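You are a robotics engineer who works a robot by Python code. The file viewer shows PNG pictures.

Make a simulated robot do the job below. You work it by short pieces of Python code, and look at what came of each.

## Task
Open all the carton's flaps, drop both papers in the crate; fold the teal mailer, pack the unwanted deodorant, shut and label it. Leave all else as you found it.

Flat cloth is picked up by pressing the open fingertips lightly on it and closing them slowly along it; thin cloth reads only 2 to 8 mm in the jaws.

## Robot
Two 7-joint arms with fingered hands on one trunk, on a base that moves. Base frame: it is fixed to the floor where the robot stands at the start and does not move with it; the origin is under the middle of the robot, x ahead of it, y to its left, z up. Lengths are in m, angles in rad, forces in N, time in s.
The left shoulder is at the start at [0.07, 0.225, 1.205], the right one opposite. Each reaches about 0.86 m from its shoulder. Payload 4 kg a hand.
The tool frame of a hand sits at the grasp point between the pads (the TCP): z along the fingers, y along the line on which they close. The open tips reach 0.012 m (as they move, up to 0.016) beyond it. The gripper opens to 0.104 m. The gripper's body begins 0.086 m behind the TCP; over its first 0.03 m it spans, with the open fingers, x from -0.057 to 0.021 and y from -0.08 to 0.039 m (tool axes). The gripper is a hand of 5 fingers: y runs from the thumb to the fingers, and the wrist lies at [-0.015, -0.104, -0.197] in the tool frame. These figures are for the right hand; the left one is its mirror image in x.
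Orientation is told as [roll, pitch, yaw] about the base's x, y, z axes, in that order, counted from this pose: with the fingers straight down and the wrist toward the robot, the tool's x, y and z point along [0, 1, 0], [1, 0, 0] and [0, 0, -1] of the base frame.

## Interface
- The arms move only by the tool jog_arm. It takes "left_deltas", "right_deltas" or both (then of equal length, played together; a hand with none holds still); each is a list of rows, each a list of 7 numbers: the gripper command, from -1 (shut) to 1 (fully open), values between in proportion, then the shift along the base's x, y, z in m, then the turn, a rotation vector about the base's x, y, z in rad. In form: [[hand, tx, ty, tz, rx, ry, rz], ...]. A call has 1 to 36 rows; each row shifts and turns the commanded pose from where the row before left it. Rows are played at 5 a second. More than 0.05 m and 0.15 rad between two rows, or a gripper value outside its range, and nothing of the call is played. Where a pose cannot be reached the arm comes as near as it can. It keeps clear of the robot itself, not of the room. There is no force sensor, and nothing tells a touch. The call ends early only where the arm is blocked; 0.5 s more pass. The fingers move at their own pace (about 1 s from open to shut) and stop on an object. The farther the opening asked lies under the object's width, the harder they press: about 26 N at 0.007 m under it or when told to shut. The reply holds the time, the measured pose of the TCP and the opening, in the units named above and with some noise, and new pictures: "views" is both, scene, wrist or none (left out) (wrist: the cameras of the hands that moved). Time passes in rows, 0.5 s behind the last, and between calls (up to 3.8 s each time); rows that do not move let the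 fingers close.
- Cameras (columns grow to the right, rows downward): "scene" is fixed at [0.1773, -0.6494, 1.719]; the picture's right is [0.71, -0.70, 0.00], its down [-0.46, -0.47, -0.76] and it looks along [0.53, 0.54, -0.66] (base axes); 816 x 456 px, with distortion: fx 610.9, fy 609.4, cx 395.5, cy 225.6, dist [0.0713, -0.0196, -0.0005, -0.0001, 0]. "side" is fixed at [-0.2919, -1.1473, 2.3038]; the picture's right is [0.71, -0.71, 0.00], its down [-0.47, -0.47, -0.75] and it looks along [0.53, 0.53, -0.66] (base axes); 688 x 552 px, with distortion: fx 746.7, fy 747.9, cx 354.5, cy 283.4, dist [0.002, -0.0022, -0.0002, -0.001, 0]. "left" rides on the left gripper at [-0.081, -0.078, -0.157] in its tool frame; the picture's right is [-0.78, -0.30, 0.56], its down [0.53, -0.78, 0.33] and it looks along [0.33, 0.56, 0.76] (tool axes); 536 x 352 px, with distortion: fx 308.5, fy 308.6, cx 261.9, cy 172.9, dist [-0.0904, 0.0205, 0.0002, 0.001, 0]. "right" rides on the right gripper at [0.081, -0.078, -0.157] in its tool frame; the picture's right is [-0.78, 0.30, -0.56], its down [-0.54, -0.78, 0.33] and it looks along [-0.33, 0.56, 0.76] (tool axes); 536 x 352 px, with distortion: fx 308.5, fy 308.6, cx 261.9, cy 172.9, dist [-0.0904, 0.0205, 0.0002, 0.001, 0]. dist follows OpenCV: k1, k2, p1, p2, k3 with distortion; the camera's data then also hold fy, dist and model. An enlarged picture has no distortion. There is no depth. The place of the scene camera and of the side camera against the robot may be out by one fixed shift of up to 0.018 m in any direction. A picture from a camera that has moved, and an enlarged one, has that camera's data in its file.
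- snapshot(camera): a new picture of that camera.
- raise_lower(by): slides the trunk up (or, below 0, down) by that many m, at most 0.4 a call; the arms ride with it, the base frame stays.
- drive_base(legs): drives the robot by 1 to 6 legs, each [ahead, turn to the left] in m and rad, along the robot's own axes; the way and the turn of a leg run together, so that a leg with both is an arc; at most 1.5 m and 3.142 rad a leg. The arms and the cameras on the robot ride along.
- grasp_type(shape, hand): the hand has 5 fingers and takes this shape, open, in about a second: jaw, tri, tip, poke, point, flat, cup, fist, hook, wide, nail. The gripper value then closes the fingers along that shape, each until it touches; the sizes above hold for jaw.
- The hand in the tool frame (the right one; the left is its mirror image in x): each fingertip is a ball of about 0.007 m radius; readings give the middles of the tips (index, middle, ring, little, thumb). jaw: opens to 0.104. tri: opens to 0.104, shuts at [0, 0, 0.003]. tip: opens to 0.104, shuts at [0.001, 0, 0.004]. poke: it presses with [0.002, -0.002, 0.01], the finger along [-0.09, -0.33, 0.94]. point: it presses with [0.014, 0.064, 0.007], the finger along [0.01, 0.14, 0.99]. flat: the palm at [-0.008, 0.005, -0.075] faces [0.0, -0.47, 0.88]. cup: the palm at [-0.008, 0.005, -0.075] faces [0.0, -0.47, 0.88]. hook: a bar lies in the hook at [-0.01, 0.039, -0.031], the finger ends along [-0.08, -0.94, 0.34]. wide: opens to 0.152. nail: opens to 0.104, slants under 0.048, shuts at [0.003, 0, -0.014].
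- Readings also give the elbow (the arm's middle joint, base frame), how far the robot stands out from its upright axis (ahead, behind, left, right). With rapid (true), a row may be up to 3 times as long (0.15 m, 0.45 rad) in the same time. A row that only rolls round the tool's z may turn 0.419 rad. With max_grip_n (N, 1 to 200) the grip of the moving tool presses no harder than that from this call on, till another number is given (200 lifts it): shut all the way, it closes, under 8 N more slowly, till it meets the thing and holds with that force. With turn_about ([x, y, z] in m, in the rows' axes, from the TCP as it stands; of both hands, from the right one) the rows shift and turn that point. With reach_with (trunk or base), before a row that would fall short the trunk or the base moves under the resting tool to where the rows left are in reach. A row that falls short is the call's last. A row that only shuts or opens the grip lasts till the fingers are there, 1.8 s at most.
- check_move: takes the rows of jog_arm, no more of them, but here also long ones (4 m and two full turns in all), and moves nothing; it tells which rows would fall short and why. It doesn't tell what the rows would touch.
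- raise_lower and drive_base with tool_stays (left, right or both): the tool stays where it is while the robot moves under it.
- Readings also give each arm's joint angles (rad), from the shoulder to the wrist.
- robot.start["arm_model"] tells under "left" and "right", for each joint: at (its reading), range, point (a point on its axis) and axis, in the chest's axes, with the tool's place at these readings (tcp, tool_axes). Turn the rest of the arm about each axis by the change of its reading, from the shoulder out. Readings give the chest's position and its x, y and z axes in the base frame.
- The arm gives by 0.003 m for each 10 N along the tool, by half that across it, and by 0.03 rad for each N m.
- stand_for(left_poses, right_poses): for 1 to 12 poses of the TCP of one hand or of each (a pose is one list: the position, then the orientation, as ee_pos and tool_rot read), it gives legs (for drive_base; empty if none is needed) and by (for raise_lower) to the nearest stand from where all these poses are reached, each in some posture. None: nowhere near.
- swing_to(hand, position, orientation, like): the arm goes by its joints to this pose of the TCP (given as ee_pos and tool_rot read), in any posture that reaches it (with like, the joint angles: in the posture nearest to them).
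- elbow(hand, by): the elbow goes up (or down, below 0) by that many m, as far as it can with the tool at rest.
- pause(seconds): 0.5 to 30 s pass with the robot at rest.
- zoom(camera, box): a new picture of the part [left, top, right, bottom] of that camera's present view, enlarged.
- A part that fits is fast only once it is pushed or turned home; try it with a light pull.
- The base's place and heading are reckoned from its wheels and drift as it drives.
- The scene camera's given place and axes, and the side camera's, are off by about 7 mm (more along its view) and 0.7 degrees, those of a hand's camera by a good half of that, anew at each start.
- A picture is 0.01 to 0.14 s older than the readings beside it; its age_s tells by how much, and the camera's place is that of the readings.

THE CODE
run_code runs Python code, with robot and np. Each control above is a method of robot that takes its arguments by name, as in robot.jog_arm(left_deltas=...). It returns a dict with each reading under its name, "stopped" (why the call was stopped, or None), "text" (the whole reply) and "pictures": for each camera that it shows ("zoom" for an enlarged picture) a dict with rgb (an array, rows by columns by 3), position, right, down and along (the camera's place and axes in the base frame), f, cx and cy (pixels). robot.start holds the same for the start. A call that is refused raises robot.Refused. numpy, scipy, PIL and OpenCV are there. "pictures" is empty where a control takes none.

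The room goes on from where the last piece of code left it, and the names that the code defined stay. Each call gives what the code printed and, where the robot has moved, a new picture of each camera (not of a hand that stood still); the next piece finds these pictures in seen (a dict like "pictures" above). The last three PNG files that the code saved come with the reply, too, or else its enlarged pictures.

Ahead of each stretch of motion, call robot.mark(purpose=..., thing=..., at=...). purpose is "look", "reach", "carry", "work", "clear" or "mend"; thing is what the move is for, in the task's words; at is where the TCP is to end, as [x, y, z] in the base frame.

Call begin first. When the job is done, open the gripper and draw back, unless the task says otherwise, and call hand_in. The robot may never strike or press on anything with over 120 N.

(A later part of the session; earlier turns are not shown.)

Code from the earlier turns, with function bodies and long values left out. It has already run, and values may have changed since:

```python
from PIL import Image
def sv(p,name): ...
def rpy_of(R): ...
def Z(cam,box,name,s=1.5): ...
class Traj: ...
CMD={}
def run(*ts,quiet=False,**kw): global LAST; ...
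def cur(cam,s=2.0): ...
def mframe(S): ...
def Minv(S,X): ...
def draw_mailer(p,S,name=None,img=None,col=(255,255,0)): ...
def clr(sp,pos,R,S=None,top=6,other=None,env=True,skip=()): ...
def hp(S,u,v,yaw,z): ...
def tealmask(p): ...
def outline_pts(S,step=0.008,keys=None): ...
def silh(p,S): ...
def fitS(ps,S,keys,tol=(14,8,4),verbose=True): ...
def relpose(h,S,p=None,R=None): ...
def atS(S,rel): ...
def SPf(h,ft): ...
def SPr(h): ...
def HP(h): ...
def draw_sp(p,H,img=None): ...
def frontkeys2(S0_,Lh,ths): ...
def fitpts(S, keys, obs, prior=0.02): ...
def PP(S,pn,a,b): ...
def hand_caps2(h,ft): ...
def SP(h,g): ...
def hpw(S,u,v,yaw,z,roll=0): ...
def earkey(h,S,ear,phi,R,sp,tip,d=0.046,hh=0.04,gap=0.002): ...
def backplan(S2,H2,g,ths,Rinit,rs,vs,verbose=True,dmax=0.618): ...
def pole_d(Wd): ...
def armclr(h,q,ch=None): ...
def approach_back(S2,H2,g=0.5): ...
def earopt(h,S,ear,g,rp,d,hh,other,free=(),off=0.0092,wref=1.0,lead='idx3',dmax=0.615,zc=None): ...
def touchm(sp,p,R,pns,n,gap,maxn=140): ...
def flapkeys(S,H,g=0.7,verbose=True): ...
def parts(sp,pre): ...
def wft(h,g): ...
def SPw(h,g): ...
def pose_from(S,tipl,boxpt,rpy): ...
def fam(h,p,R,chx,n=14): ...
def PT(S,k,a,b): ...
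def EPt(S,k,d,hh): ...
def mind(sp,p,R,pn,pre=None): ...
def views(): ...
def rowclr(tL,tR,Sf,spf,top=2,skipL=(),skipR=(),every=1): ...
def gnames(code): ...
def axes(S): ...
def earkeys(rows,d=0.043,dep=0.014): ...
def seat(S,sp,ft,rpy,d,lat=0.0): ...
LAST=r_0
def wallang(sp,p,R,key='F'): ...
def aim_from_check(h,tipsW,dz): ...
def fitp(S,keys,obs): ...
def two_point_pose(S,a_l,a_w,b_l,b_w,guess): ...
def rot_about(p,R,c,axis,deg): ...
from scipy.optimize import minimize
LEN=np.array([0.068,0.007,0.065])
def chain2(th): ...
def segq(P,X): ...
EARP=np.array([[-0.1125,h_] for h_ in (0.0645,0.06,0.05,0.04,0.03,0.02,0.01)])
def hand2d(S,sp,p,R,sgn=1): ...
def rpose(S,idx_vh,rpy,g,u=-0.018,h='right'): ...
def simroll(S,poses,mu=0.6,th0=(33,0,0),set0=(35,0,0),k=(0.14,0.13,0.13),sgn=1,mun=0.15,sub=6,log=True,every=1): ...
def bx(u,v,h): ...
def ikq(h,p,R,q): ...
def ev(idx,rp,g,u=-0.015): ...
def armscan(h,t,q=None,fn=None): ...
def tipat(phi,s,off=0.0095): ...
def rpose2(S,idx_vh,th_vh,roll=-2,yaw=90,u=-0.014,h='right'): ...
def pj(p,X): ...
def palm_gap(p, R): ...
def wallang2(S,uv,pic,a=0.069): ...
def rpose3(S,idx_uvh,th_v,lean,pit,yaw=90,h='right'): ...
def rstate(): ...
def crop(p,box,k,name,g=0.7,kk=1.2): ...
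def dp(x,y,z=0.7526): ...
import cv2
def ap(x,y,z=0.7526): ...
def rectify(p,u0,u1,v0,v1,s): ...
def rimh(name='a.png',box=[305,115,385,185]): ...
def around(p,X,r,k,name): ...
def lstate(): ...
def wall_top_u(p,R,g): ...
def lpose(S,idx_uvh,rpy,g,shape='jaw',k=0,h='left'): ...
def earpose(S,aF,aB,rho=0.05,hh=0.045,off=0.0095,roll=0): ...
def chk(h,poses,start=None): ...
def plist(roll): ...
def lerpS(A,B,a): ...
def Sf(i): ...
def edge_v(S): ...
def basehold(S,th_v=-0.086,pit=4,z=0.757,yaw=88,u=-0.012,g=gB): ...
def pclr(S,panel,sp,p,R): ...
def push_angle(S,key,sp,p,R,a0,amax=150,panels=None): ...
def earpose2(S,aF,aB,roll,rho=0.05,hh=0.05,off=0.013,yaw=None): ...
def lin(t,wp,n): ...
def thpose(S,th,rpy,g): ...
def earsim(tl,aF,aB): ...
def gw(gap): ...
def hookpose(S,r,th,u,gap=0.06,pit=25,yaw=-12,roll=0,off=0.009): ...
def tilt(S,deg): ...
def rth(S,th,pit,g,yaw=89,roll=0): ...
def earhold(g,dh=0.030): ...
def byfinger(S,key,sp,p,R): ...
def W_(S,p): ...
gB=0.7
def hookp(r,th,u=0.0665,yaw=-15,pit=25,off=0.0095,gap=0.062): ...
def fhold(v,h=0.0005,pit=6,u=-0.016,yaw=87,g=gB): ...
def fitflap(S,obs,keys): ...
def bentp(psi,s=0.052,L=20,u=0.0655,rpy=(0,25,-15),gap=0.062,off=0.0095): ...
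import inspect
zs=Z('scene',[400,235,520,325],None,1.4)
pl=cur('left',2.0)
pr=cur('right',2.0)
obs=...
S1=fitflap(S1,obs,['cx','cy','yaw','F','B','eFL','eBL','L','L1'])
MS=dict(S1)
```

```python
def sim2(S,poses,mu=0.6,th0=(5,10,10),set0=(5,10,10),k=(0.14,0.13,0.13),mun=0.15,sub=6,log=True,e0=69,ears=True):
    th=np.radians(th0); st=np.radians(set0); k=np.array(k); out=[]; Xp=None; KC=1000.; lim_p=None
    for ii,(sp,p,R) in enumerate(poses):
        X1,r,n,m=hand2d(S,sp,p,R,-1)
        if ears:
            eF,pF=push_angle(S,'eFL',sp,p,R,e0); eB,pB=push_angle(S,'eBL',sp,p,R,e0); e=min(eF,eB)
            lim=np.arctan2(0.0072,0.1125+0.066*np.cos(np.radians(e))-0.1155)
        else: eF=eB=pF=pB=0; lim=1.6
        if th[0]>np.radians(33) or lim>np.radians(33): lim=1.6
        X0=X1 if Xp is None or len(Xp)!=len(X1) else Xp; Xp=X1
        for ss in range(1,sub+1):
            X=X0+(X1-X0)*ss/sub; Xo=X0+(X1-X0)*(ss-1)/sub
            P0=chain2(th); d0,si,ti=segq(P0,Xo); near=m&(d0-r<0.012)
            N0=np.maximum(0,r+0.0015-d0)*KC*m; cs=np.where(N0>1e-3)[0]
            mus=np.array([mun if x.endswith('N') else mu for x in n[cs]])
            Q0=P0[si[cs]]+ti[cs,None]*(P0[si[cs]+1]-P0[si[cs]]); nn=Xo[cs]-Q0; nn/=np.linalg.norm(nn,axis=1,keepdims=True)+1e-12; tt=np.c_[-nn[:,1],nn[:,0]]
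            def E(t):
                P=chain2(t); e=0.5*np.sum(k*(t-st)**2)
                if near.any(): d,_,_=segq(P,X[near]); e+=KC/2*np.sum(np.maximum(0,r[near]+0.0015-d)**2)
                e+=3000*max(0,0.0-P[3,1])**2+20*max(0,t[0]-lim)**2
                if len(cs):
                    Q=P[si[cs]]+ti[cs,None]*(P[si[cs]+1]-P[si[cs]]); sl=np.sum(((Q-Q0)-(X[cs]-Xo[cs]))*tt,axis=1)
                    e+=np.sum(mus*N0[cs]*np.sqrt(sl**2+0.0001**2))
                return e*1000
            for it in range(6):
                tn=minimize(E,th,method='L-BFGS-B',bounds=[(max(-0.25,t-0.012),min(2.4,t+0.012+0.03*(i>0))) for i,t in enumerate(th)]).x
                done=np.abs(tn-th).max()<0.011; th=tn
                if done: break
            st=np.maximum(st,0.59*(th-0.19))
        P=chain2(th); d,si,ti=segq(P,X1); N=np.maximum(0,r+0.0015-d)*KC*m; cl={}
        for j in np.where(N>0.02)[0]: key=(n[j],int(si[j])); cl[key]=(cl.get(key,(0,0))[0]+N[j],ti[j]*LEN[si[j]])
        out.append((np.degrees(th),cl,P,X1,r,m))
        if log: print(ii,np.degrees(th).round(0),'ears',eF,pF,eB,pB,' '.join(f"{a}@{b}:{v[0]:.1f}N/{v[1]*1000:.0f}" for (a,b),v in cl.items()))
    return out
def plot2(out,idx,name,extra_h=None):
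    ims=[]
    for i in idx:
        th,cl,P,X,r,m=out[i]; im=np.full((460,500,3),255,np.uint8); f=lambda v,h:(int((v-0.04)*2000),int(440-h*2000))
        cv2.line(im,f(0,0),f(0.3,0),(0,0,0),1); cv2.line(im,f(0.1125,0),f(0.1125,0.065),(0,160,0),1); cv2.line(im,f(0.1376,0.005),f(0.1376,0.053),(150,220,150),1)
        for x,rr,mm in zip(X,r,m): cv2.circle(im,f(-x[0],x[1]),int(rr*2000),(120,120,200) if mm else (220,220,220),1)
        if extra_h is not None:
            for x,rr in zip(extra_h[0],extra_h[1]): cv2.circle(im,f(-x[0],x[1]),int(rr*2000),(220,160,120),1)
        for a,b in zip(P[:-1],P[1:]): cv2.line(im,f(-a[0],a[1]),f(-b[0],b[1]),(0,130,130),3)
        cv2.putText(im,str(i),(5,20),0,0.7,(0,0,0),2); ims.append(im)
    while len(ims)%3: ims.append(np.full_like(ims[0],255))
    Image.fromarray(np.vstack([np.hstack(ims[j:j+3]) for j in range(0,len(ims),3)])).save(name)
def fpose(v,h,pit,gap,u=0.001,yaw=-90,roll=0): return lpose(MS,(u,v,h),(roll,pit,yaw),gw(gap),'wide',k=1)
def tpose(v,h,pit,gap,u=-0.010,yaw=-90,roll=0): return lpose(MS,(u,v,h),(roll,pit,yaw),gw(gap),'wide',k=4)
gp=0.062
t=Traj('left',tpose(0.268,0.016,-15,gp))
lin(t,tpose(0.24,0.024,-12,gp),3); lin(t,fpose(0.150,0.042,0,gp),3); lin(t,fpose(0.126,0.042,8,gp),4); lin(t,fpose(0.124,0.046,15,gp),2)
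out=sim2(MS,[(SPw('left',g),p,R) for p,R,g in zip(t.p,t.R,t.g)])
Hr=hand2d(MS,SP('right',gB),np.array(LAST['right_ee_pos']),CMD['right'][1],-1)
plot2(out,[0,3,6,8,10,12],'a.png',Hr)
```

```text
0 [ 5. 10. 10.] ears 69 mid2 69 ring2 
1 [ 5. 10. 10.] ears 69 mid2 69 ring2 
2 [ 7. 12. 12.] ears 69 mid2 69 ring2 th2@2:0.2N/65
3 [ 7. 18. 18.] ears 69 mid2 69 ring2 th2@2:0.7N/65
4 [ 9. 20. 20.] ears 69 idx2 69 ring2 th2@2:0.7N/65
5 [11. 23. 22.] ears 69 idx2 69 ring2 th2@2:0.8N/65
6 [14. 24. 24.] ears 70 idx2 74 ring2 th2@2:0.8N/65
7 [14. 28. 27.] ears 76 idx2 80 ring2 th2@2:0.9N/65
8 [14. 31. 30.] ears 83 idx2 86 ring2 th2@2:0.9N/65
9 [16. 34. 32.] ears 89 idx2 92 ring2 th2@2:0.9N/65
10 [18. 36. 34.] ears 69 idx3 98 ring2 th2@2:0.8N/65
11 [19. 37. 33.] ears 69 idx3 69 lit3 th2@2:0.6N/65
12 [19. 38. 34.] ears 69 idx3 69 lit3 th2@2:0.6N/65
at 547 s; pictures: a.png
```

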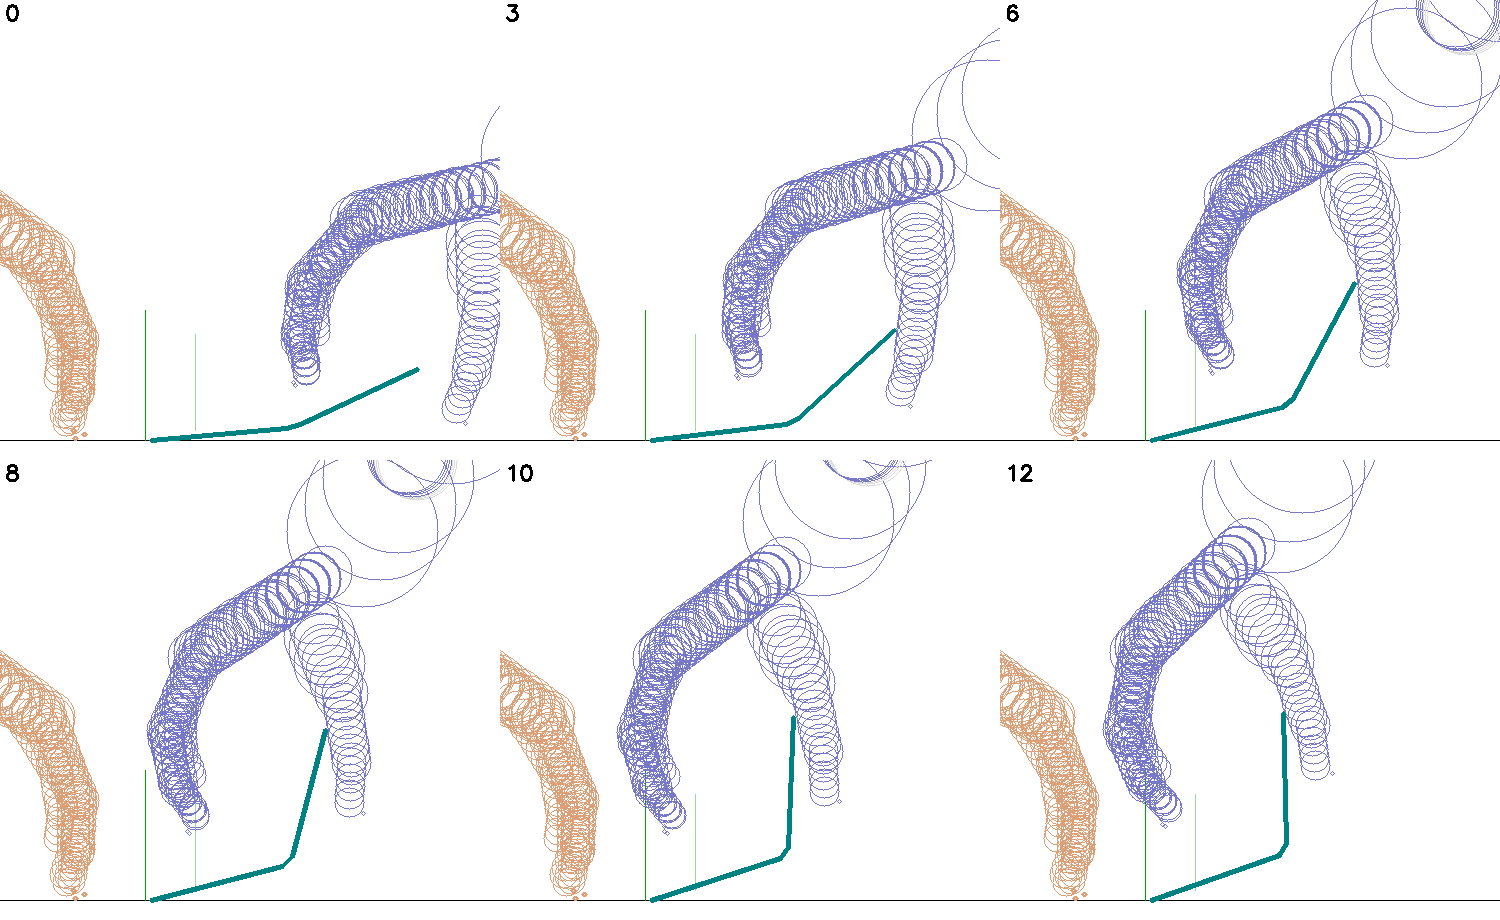

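```python
def var(gp,pit,h0,v0,h1,v1,n=5):
    t=Traj('left',tpose(0.270,0.014,pit,gp))
    lin(t,tpose(0.235,0.011,pit,gp),3); lin(t,tpose(v0,h0,pit,gp),4); lin(t,tpose(v1,h1,pit,gp),n); return t
t=var(0.052,-12,0.011,0.193,0.036,0.181)
for mu in (0.9,0.5):
    print('mu',mu)
    out=sim2(MS,[(SPw('left',g),p,R) for p,R,g in zip(t.p,t.R,t.g)],mu=mu)
plot2(out,[0,3,5,7,9,12],'a.png',Hr)
for i in (7,12): print(np.round([Minv(MS,t.p[i]+t.R[i]@f) for f in wft('left',t.g[i])],4).tolist(), clr(SPw('left',t.g[i]),t.p[i],t.R[i],None,top=3))
```

```text
mu 0.9
0 [ 5. 10. 10.] ears 69 mid2 69 ring2 
1 [ 5. 10. 10.] ears 69 mid2 69 ring2 
2 [ 6. 12. 12.] ears 69 mid2 69 ring2 th2@2:0.2N/65
3 [-1. 23. 23.] ears 69 mid2 69 ring2 th2@2:1.1N/65
4 [-7. 31. 32.] ears 69 idx2 69 ring2 th2@2:1.4N/65
5 [-6. 35. 36.] ears 71 idx2 73 ring2 th1@2:0.5N/65 th2@2:0.9N/64
6 [-9. 41. 43.] ears 80 mid2 82 ring2 th1@2:0.7N/65 th2@2:0.7N/62
7 [-11.  56.  47.] ears 90 mid2 92 ring2 th3@2:3.1N/18
8 [-6. 59. 47.] ears 69 idx3 94 ring2 th3@2:3.2N/17
9 [-2. 62. 47.] ears 69 idx3 97 ring2 th3@2:3.4N/16
10 [ 2. 63. 46.] ears 69 idx3 99 ring2 th3@2:3.5N/16
11 [ 7. 64. 46.] ears 69 idx3 69 lit3 th3@2:3.6N/15
12 [11. 64. 45.] ears 69 idx3 69 lit3 th3@2:3.6N/15
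mu 0.5
0 [ 5. 10. 10.] ears 69 mid2 69 ring2 
1 [ 5. 10. 10.] ears 69 mid2 69 ring2 
2 [ 7. 12. 12.] ears 69 mid2 69 ring2 th2@2:0.1N/65
3 [ 7. 18. 18.] ears 69 mid2 69 ring2 th1@2:0.3N/65 th2@2:0.4N/65
4 [-0. 28. 28.] ears 69 idx2 69 ring2 th1@2:0.9N/65 th2@2:0.7N/65
5 [-5. 35. 36.] ears 71 idx2 73 ring2 th1@2:1.1N/65 th2@2:0.4N/65
6 [-7. 40. 42.] ears 80 mid2 82 ring2 th1@2:1.4N/65 th2@2:0.1N/65
7 [-2. 54. 40.] ears 90 mid2 92 ring2 th3@2:5.2N/8
8 [ 2. 60. 38.] ears 69 idx3 94 ring2 th3@2:5.4N/7
9 [ 6. 64. 38.] ears 69 idx3 97 ring2 th3@2:5.8N/7
10 [10. 66. 37.] ears 69 idx3 99 ring2 th3@2:6.0N/6
11 [14. 67. 37.] ears 69 idx3 69 lit3 th3@2:6.2N/6
12 [19. 67. 36.] ears 69 idx3 69 lit3 th3@2:6.1N/6
[[-0.016, 0.1273, 0.024], [0.001, 0.1272, 0.0235], [0.0175, 0.127, 0.0276], [0.0325, 0.1307, 0.0426], [-0.01, 0.193, 0.011]] 3.4 table thN+ | 4.8 table th3+ | 10.0 flapR cam-
[[-0.016, 0.1153, 0.049], [0.001, 0.1152, 0.0485], [0.0175, 0.115, 0.0526], [0.0325, 0.1187, 0.0676], [-0.01, 0.181, 0.036]] 28.4 table thN+ | 29.8 table th3+ | 36.5 flapR cam-
at 547 s; pictures: a.png
```

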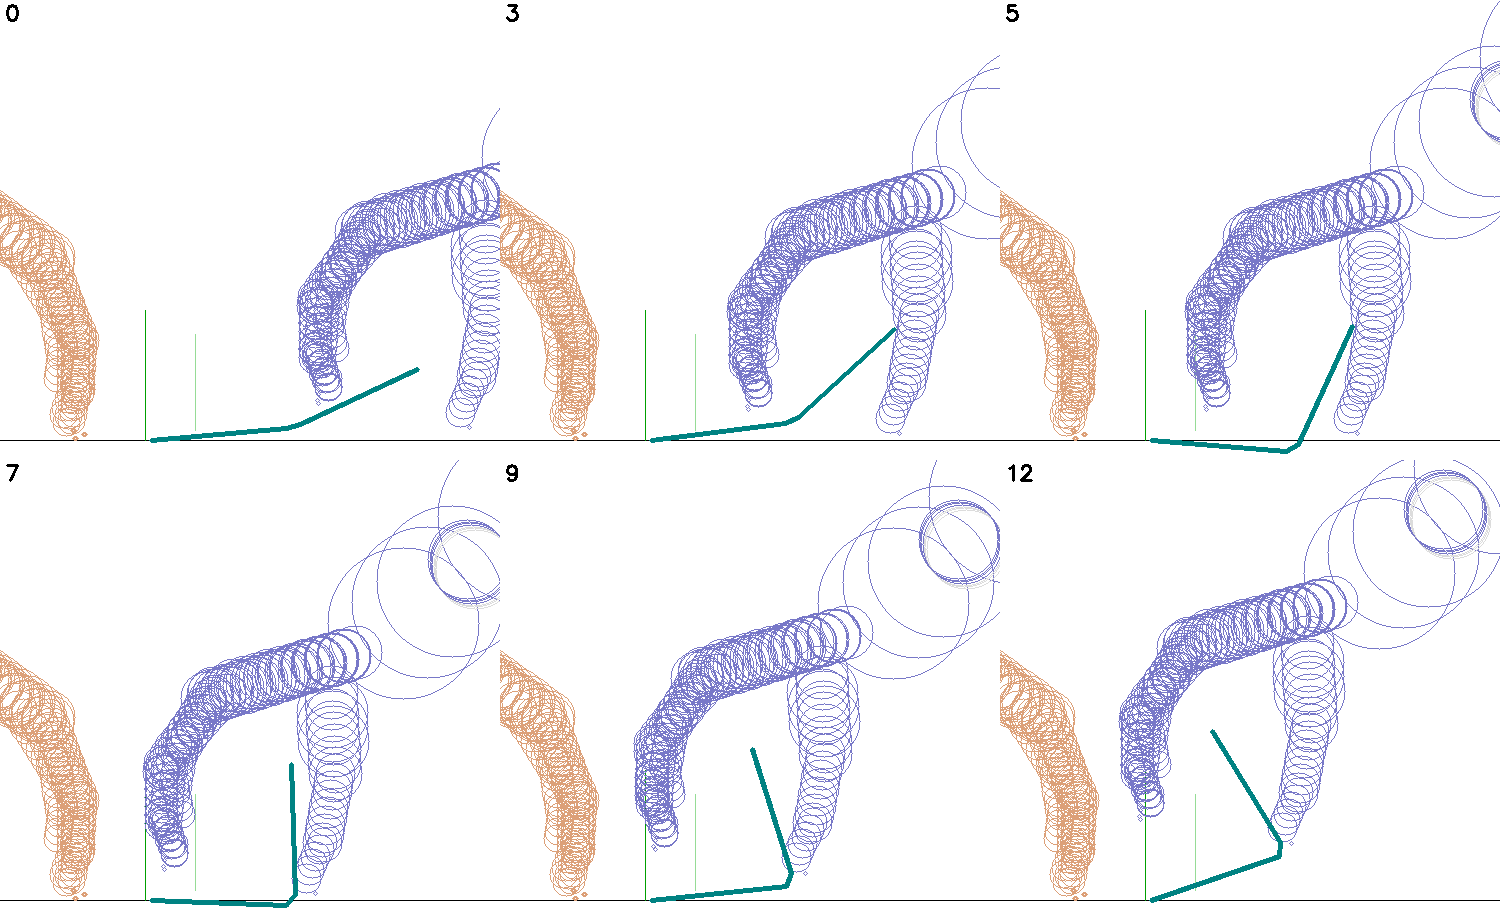

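```python
src=inspect.getsource(sim2).replace("e+=3000*max(0,0.0-P[3,1])**2","e+=3000*np.sum(np.maximum(0,-P[1:,1])**2)")
exec(src)
def var2(gp,keys):
    t=Traj('left',tpose(*keys[0][:3],gp))
    for k in keys[1:]: lin(t,tpose(*k[:3],gp),k[3])
    return t
def show(t,mus=(1.0,0.5),set0=(5,10,10),idx=None):
    for mu in mus:
        out=sim2(MS,[(SPw('left',g),p,R) for p,R,g in zip(t.p,t.R,t.g)],mu=mu,th0=set0,set0=set0,log=False)
        print('mu',mu,' '.join('%d/%d'%(o[0][0],o[0].sum()) for o in out), [(k[0],round(v[0],1)) for k,v in out[-1][1].items()])
    print('mid tip',[tuple(np.round(Minv(MS,p+R@wft('left',g)[1])[1:]*1000).astype(int).tolist()) for p,R,g in zip(t.p,t.R,t.g)])
    print('ears',[(push_angle(MS,'eFL',SPw('left',g),p,R,69)[0],push_angle(MS,'eBL',SPw('left',g),p,R,69)[0]) for p,R,g in zip(t.p,t.R,t.g)])
    if idx: plot2(out,idx,'a.png',Hr)
    return out
t=var2(0.070,[(0.266,0.011,-8),(0.240,0.026,-2,3),(0.215,0.044,8,4),(0.204,0.070,14,4)]); out=show(t,idx=[0,3,5,7,9,11])
t=var2(0.070,[(0.246,0.011,-8),(0.225,0.026,0,3),(0.212,0.044,8,4),(0.204,0.070,14,4)]); out=show(t,set0=(5,22,22))
```

```text
mu 1.0 5/25 5/25 1/38 0/49 0/57 0/65 0/72 2/79 7/82 12/84 17/85 19/86 [(np.str_('th2'), np.float64(0.4))]
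mu 0.5 5/25 5/25 3/39 0/50 0/58 2/66 4/73 7/80 13/82 18/84 19/85 19/86 [(np.str_('th2'), np.float64(0.6))]
mid tip [(182, 21), (173, 23), (164, 25), (155, 27), (149, 28), (143, 29), (137, 30), (131, 31), (129, 35), (126, 39), (124, 43), (122, 48)]
ears [(69, 69), (69, 69), (69, 69), (69, 69), (71, 74), (78, 81), (85, 87), (91, 94), (93, 96), (69, 98), (69, 69), (69, 69)]
mu 1.0 5/49 5/51 4/60 4/69 6/73 9/77 11/81 14/85 19/86 19/85 19/86 19/86 [(np.str_('th2'), np.float64(0.3))]
mu 0.5 5/49 5/51 4/60 4/69 6/73 8/77 11/81 14/84 17/85 19/85 19/86 19/86 [(np.str_('th2'), np.float64(0.4))]
mid tip [(162, 21), (154, 22), (147, 23), (140, 24), (137, 26), (134, 27), (131, 29), (128, 31), (126, 35), (125, 39), (123, 43), (122, 48)]
ears [(69, 69), (69, 69), (72, 75), (80, 82), (84, 86), (87, 90), (90, 93), (94, 97), (69, 98), (69, 69), (69, 69), (69, 69)]
at 547 s; pictures: a.png
```

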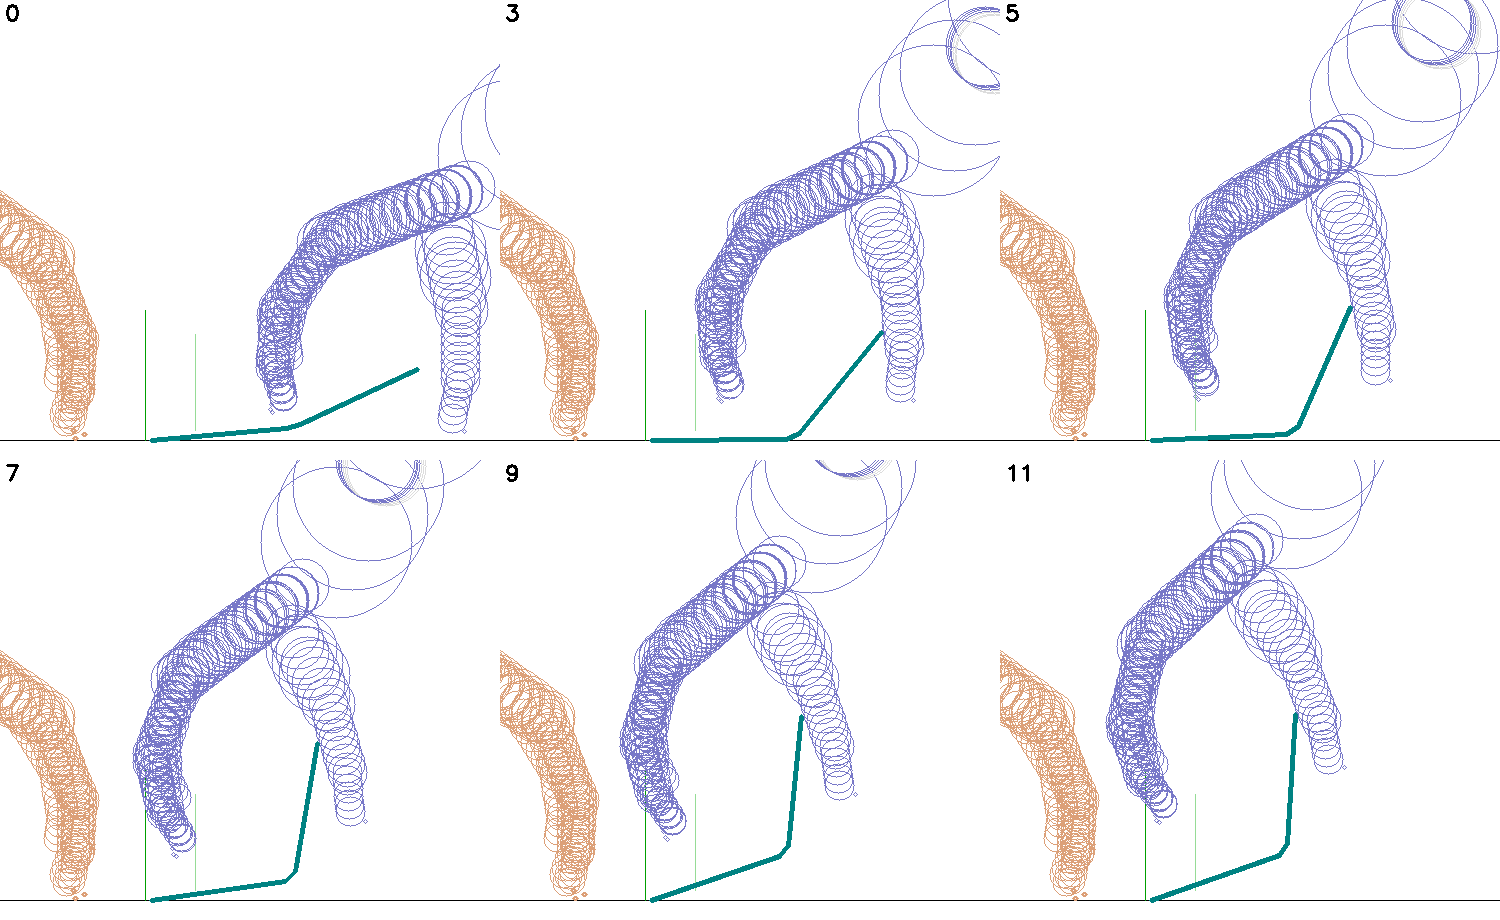

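```python
def ear_ang(S,key,sp,p,R,prev,e0=69):
    a=prev
    T=dict(S); T[key]=a
    if pclr(T,key,sp,p,R)[0]<0:
        while a<140:
            a+=1; T[key]=a
            if pclr(T,key,sp,p,R)[0]>=0: break
    else:
        while a>e0:
            T[key]=a-1
            if pclr(T,key,sp,p,R)[0]<0: break
            a-=1
    return a
def ear_seq(S,poses,sub=3):
    eF=eB=69; out=[]; pp=None
    for sp,p,R in poses:
        for k in range(1,sub+1):
            q=p if pp is None else pp+(p-pp)*k/sub
            eF=ear_ang(S,'eFL',sp,q,R,eF); eB=ear_ang(S,'eBL',sp,q,R,eB)
        pp=p; out.append((eF,eB))
    return out
s0=src.replace("eF,pF=push_angle(S,'eFL',sp,p,R,e0); eB,pB=push_angle(S,'eBL',sp,p,R,e0); e=min(eF,eB)","eF,eB=ES[ii]; pF=pB=''; e=min(eF,eB)").replace("KC=1000.; lim_p=None","KC=1000.; ES=ear_seq(S,poses) if ears else None")
exec(s0)
def show(t,mus=(1.0,0.5),set0=(5,10,10),th0=None,idx=None):
    ps=[(SPw('left',g),p,R) for p,R,g in zip(t.p,t.R,t.g)]
    for mu in mus:
        out=sim2(MS,ps,mu=mu,th0=th0 or set0,set0=set0,log=False)
        print('mu',mu,' '.join('%d/%d'%(o[0][0],o[0].sum()) for o in out), [(str(k[0]),round(float(v[0]),1)) for k,v in out[-1][1].items()],'Fmax',round(max(sum(v[0] for v in o[1].values()) for o in out),1))
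    print('mid tip',[tuple(np.round(Minv(MS,p+R@wft('left',g)[1])[1:]*1000).astype(int).tolist()) for p,R,g in zip(t.p,t.R,t.g)])
    print('ears',ear_seq(MS,ps))
    if idx: plot2(out,idx,'a.png',Hr)
    return out
t=var2(0.052,[(0.226,0.045,-10),(0.222,0.013,-10,3),(0.205,0.012,-10,2),(0.192,0.050,0,4),(0.186,0.064,6,2)]); out=show(t,th0=(10,22,22),idx=[0,3,5,7,9,11])
t=var2(0.052,[(0.226,0.045,-10),(0.222,0.013,-10,3),(0.207,0.012,-10,2),(0.197,0.045,-6,4),(0.188,0.060,4,2)]); out=show(t,th0=(10,22,22))
```

```text
mu 1.0 8/57 0/59 0/59 0/59 0/67 0/77 6/81 14/85 22/88 28/88 33/90 34/92 [('th1', 0.3)] Fmax 4.6
mu 0.5 13/55 13/55 8/57 0/59 1/69 0/77 7/82 14/85 21/87 28/88 33/90 32/92 [('th1', 0.2), ('th2', 0.2)] Fmax 1.9
mid tip [(160, 55), (158, 44), (157, 34), (156, 23), (147, 23), (139, 22), (135, 29), (132, 35), (128, 42), (125, 48), (122, 52), (120, 56)]
ears [(69, 69), (69, 69), (69, 69), (69, 69), (72, 75), (80, 82), (84, 87), (88, 90), (91, 94), (93, 96), (94, 96), (94, 95)]
mu 1.0 8/57 0/59 0/59 0/59 0/66 0/75 5/78 12/80 19/81 25/81 31/86 35/90 [('th1', 0.3)] Fmax 4.5
mu 0.5 13/55 13/55 8/57 0/59 1/68 0/75 6/78 13/80 18/80 25/80 30/85 33/91 [('th1', 0.4)] Fmax 1.9
mid tip [(160, 55), (158, 44), (157, 34), (156, 23), (148, 23), (141, 22), (138, 29), (135, 36), (133, 43), (130, 51), (126, 52), (121, 54)]
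ears [(69, 69), (69, 69), (69, 69), (69, 69), (71, 74), (78, 80), (81, 83), (83, 86), (86, 88), (84, 85), (89, 90), (93, 94)]
at 547 s; pictures: a.png
```

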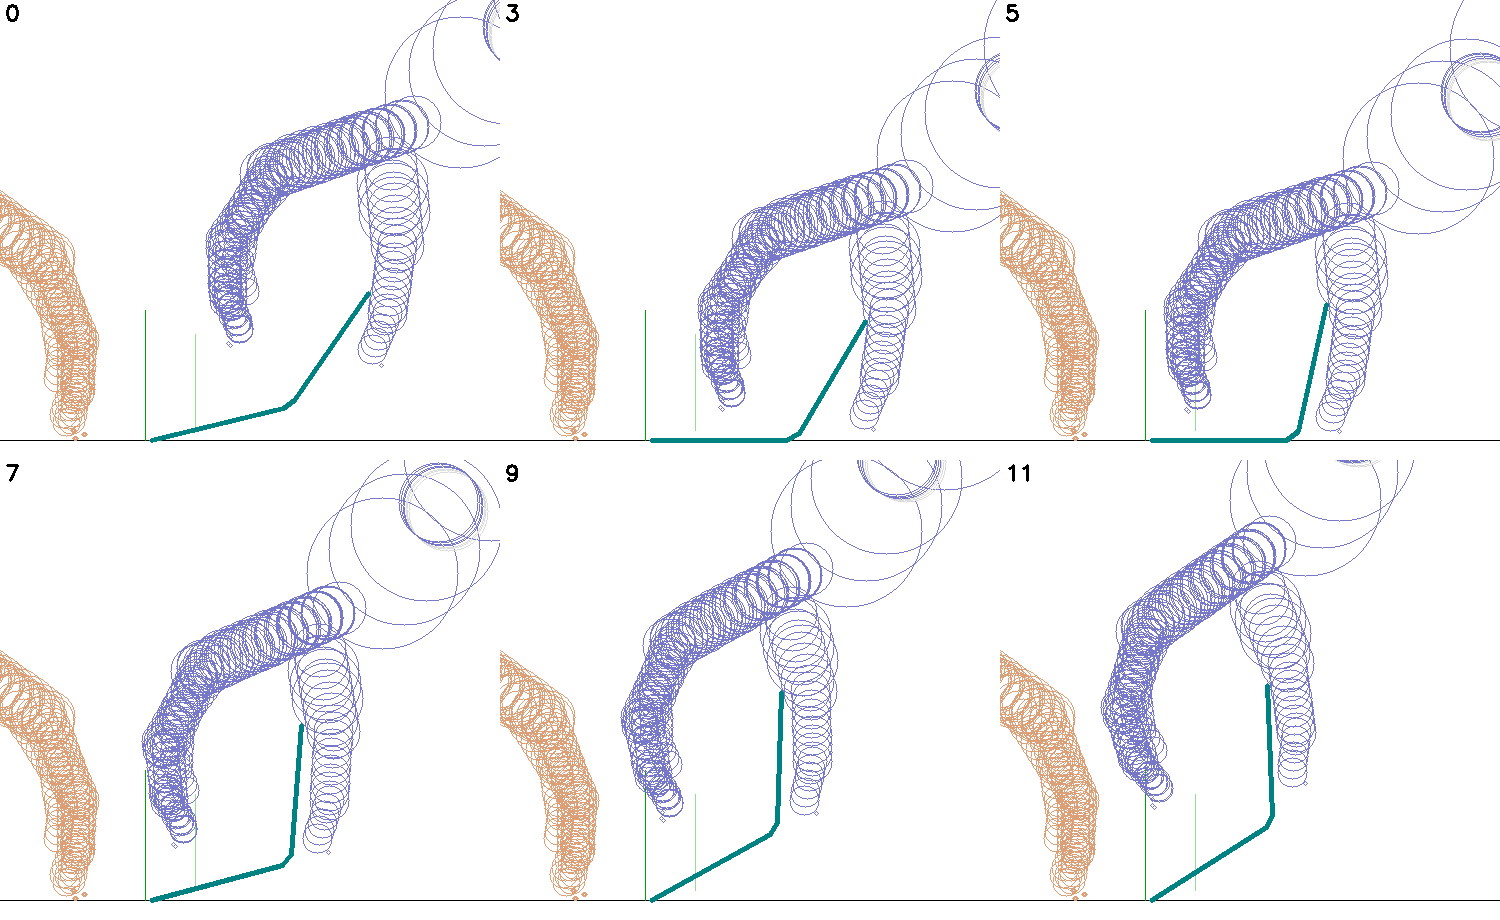

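```python
def arcv(th,off): a=np.radians(th); return 0.1155+0.0684*np.cos(a)+off
for dv in (0,0.004,-0.003):
    off=0.0095+dv
    keys=[(0.226,0.045,-10),(0.222,0.012,-10,3),(arcv(0,off+0.002),0.011,-10,3)]+[(arcv(th,off-0.0*th/45),0.011+0.0684*np.sin(np.radians(th)),-10+16*th/45,1) for th in (9,18,27,36,45)]
    t=var2(0.044,keys); print('dv',dv); out=show(t,th0=(10,22,22),idx=[3,5,6,8,10,11] if dv==0 else None)
```

```text
dv 0
mu 1.0 9/56 2/58 0/57 0/57 0/65 0/76 0/84 7/92 16/94 25/96 34/99 42/102 [('th3', 1.8), ('th1', 0.1)] Fmax 7.4
mu 0.5 13/54 14/53 8/55 0/57 1/67 0/75 0/85 8/90 17/93 26/96 36/98 44/101 [('th3', 0.5), ('th1', 0.2)] Fmax 4.7
mid tip [(168, 54), (166, 43), (165, 32), (164, 21), (155, 21), (146, 20), (137, 20), (134, 27), (131, 34), (127, 41), (121, 47), (115, 52)]
ears [(69, 69), (69, 69), (69, 69), (69, 69), (69, 70), (74, 77), (84, 85), (87, 90), (90, 93), (94, 97), (99, 102), (104, 105)]
dv 0.004
mu 1.0 9/56 2/58 0/57 0/57 0/64 0/73 0/80 7/85 16/89 24/92 32/95 40/99 [('th3', 0.2), ('th1', 0.2)] Fmax 4.3
mu 0.5 13/54 14/53 8/55 0/57 1/66 0/73 0/80 8/85 16/89 25/92 31/95 39/99 [('th3', 0.4), ('th1', 0.3)] Fmax 1.9
mid tip [(168, 54), (166, 43), (165, 32), (164, 21), (156, 21), (149, 20), (141, 20), (138, 27), (135, 34), (131, 41), (125, 47), (119, 52)]
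ears [(69, 69), (69, 69), (69, 69), (69, 69), (69, 69), (72, 75), (80, 82), (84, 86), (86, 89), (90, 93), (95, 98), (100, 102)]
dv -0.003
mu 1.0 9/56 2/58 0/57 0/57 0/67 0/77 0/92 7/102 16/105 24/107 33/110 42/113 [('th3', 3.3)] Fmax 8.5
mu 0.5 13/54 14/53 8/55 0/57 1/68 0/77 0/92 8/100 17/101 26/103 35/104 44/105 [('th3', 2.7)] Fmax 6.7
mid tip [(168, 54), (166, 43), (165, 32), (164, 21), (154, 21), (144, 20), (134, 20), (131, 27), (128, 34), (124, 41), (118, 47), (112, 52)]
ears [(69, 69), (69, 69), (69, 69), (69, 69), (69, 71), (77, 79), (86, 88), (90, 92), (93, 96), (97, 100), (102, 104), (106, 107)]
at 547 s; pictures: a.png
```

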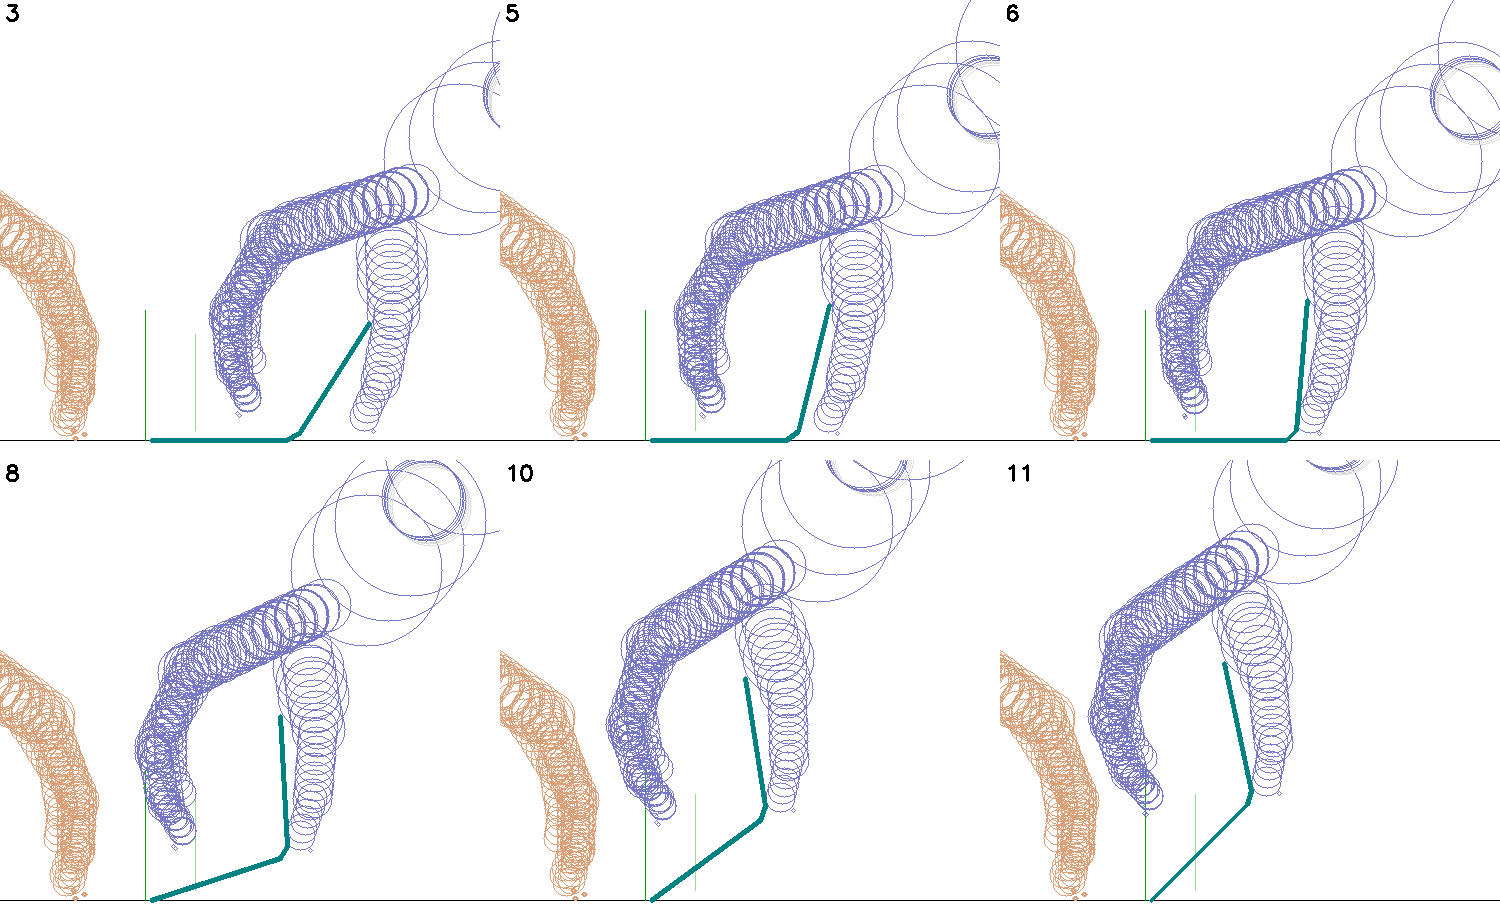

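```python
gp=0.040
tL=Traj('left')
i0=Minv(MS,CMD['left'][0]+CMD['left'][1]@wft('left',CMD['left'][2])[0]); print(i0, np.degrees(rpy_of(mframe(MS)[1].T@CMD['left'][1])))
lin(tL,lpose(MS,(i0[0]+0.001,i0[1],i0[2]),(-9,8,-16),gw(0.062),'wide'),2)
lin(tL,lpose(MS,(i0[0]+0.002,i0[1]+0.001,i0[2]),(-8,-6,-15),gw(0.062),'wide'),2)
th=Minv(MS,tL.p[-1]+tL.R[-1]@wft('left',tL.g[-1])[4]); print('thumb',th)
lin(tL,tpose(0.224,0.060,-10,0.062,u=0.012,yaw=-20,roll=-7),1)
lin(tL,tpose(0.226,0.055,-12,0.056,u=0.002,yaw=-42,roll=-4),3)
lin(tL,tpose(0.226,0.052,-11,gp,u=-0.010,yaw=-66,roll=0),3)
lin(tL,tpose(0.225,0.040,-9,gp,u=-0.010,yaw=-90,roll=0),3)
lin(tL,tpose(0.220,0.013,-9,gp),2)
Sc=dict(MS); Sc.update(L=12,L1=22.5,L2=22.5)
rowclr(tL,None,lambda i:MS if i<5 else Sc,{'left':lambda g:SPw('left',g),'right':lambda g:SP('right',g)},top=4)
print(robot.check_move(left_deltas=tL.rows())['text']); print(armscan('left',tL)[0])
```

```text
[0.0691 0.2    0.0732] [ -9.      22.     -17.8192]
thumb [-0.0013  0.2267  0.0653]
0  L -3.8 L2 idx3- | 0.2 L2 idxN- | 2.3 L2 idx2+ | 13.1 L2 mid3-
1  L -3.7 L2 idx3- | 1.0 L2 idxN- | 1.7 L2 idx2+ | 13.3 L2 mid3-
2  L -3.5 L2 idx3- | 0.5 L2 idx2+ | 2.0 L2 idxN- | 13.4 L2 mid3-
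3  L -2.8 L2 idx3- | -0.4 L2 idx2- | 3.8 L2 idxN- | 13.4 L2 th2-
4  L -2.2 L2 idx3- | -1.9 L2 idx2- | 4.9 L2 idxN- | 13.1 L2 mid2-
5  L -8.4 L2 th3- | -3.9 L2 th2+ | 9.4 L2 thN- | 14.3 L2 mid3+
6  L -7.2 L2 th3- | -6.1 L2 th2+ | 12.1 L2 thN- | 12.2 L2 mid3+
7  L -7.3 L2 th2- | -5.9 L2 th3- | 9.4 L2 ring3+ | 14.2 L2 thN-
8  L -7.2 L2 th2- | -4.7 L2 th3- | 11.2 L2 ring3+ | 11.9 L2 lit3+
9  L -5.1 L2 th2- | -2.6 L2 th3- | 11.1 L2 lit3+ | 13.7 L2 ring3+
10  L -3.4 L2 th2- | -0.9 L2 th3- | 15.0 L2 lit3+ | 16.1 L2 ring3+
11  L -2.4 L2 th2- | 0.1 L2 th3- | 18.0 L2 ring3+ | 18.7 L2 lit3+
12  L -0.4 L2 th2- | 3.3 L2 th3- | 16.5 L2 th1+ | 20.7 L2 ring3+
13  L 1.0 L2 th2- | 6.0 L2 th3- | 13.9 L2 th1- | 21.0 eBL mid2-
14  L 2.0 L2 th2- | 8.2 L2 th3- | 11.2 L2 th1- | 17.3 eBL ring2-
15  L 1.1 L2 th1- | 2.1 L2 th2- | 12.4 L midN+ | 12.4 eBL ring2-
16  L -4.8 L2 th1- | -0.2 L midN+ | 0.9 L idxN+ | 1.4 L mid3+
every row is in reach
left fingertips at the last pose, as now bent (base frame): [[0.791, -0.16, 0.773], [0.808, -0.157, 0.773], [0.825, -0.156, 0.777], [0.838, -0.153, 0.789], [0.787, -0.083, 0.762]]
[129, 117, 102, 86, 68, 60, 58, 55, 52, 52, 51, 52, 52, 52, 53, 45, 37]
at 547 s; pictures: scene, side
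```

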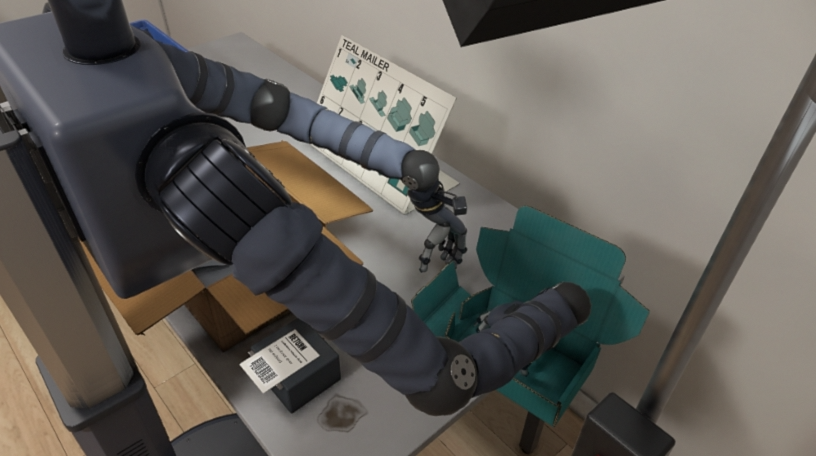

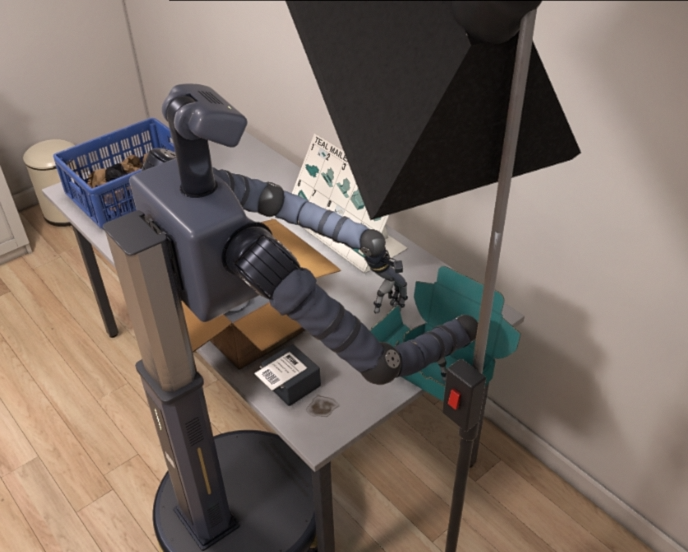

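```python
for pit,yaw,roll in ((-9,-90,0),(-13,-90,0),(-13,-90,-5),(-13,-90,5),(-13,-97,0)):
    p,R,g=tpose(0.205,0.012,pit,gp,yaw=yaw,roll=roll); print(pit,yaw,roll,clr(SPw('left',g),p,R,None,top=3,skip=('table',)))
keys=[(0.224,0.052,-10),(0.216,0.040,-10,2),(0.204,0.012,-10,4),(0.197,0.011,-10,2)]+[(arcv(th,0.0115),0.011+0.0684*np.sin(np.radians(th)),-10+14*th/45,1) for th in (9,18,27,36,45)]
t=var2(gp,keys); out=show(t,mus=(1.3,0.8),th0=(10,22,22),idx=[0,2,4,6,8,13])
```

```text
-9 -90 0 10.9 flapR cam-
-13 -90 0 2.0 flapR cam- | 27.2 flapFar wrist-
-13 -90 -5 14.4 flapR cam- | 25.7 flapFar wrist-
-13 -90 5 -6.3 flapR cam- | 28.6 flapFar wrist-
-13 -97 0 5.3 flapR cam- | 28.8 flapFar wrist-
mu 1.3 8/58 1/63 0/66 0/68 0/69 0/70 0/74 0/78 0/81 7/86 16/89 24/92 33/94 42/97 [('th3', 1.1), ('th1', 0.1)] Fmax 6.0
mu 0.8 8/58 9/61 13/61 12/63 5/67 0/70 0/75 0/78 0/81 7/86 16/89 25/92 34/94 42/97 [('th3', 0.3), ('th1', 0.2)] Fmax 4.5
mid tip [(170, 60), (166, 54), (162, 48), (159, 41), (156, 34), (153, 27), (150, 20), (146, 20), (143, 19), (140, 27), (137, 35), (133, 42), (127, 49), (121, 54)]
ears [(69, 69), (69, 69), (69, 69), (69, 69), (69, 69), (69, 72), (71, 75), (75, 78), (79, 81), (82, 84), (84, 87), (88, 91), (93, 95), (94, 95)]
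at 547 s; pictures: a.png
```

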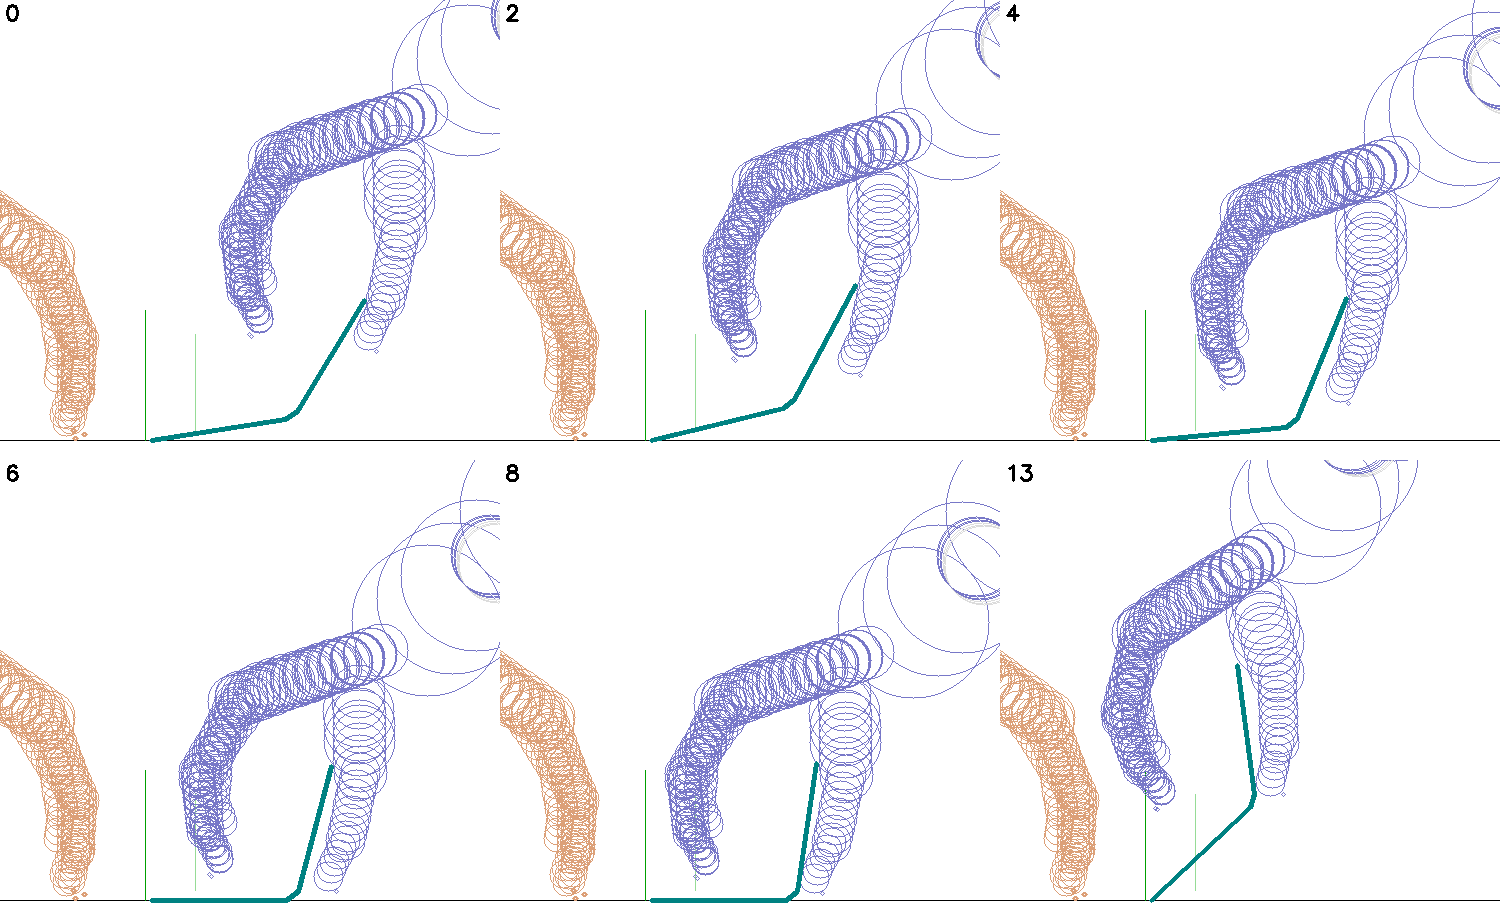

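```python
tL=Traj('left')
lin(tL,lpose(MS,(i0[0]+0.001,i0[1],i0[2]),(-9,8,-16),gw(0.062),'wide'),2)
lin(tL,lpose(MS,(i0[0]+0.002,i0[1]+0.001,i0[2]),(-8,-6,-15),gw(0.062),'wide'),2)
lin(tL,tpose(0.224,0.060,-10,0.062,u=0.011,yaw=-20,roll=-7),1)
lin(tL,tpose(0.225,0.056,-12,0.054,u=0.002,yaw=-42,roll=-6),3)
lin(tL,tpose(0.225,0.054,-11,gp,u=-0.008,yaw=-66,roll=-5),3)
lin(tL,tpose(0.222,0.048,-11,gp,u=-0.010,yaw=-90,roll=-5),3)
print([clr(SPw('left',g),p,R,Sc,top=1,skip=('L2','L1')) for p,R,g in list(zip(tL.p,tL.R,tL.g))[4:]])
robot.mark(purpose='work',thing='teal mailer left side wall',at=[float(x) for x in tL.p[-1]])
run(tL); lstate(); rstate()
zs=Z('scene',[400,235,520,325],None,1.4); sv(zs,'a.png'); pl=cur('left',2.0); sv(pl,'b.png'); pr=cur('right',2.0); sv(pr,'c.png')
```

```text
['33.7 wL idx1+', '24.4 wL idx1+', '21.7 wL idx1+', '23.6 wL idx1+', '25.8 wL mid1+', '29.3 wL ring1+', '28.7 eBL idxN-', '28.6 eBL idxN-', '26.6 eFL idxN-', '22.2 eBL mid2-', '18.9 eBL ring2-']
TEXT: ["left joints allow a turn about the tool's z of: [1.047, -2.094]"]
t 550.7 stopped None chest [0.3432, 0.0579, 1.3009] base [0.3462, 0.0576, -0.084]
  left wide pos [0.79, -0.119, 0.8068] rpy [ -4.6 -11.3 -82.8] gap 0.0457 err mm [-1.4 -0.4 -0.4] deg [-0.3 -0.4 -0.1]
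    q [1.286, 0.01, -2.302, 1.192, 0.389, 0.12, 1.157] elbow [0.7469, 0.2357, 1.1966]
L tcp [-0.0112  0.1948  0.0555] defl [-1.4 -0.4 -0.4] gap 0.0457
[[-0.0178, 0.1674, 0.0577], [-0.0005, 0.1666, 0.056], [0.0166, 0.1683, 0.0586], [0.0318, 0.1671, 0.0699], [-0.0123, 0.2291, 0.0441]]
tcp [-0.0119  0.0254  0.0175] defl [-1.   0.9  8.5] gap 0.0875
[[-0.0094, 0.0775, 0.0101], [0.008, 0.0735, 0.0094], [0.024, 0.072, 0.0127], [0.0393, 0.0711, 0.0296], [-0.0207, -0.0261, 0.0182]]
at 551 s; pictures: scene, left, side, a.png, b.png, c.png
```

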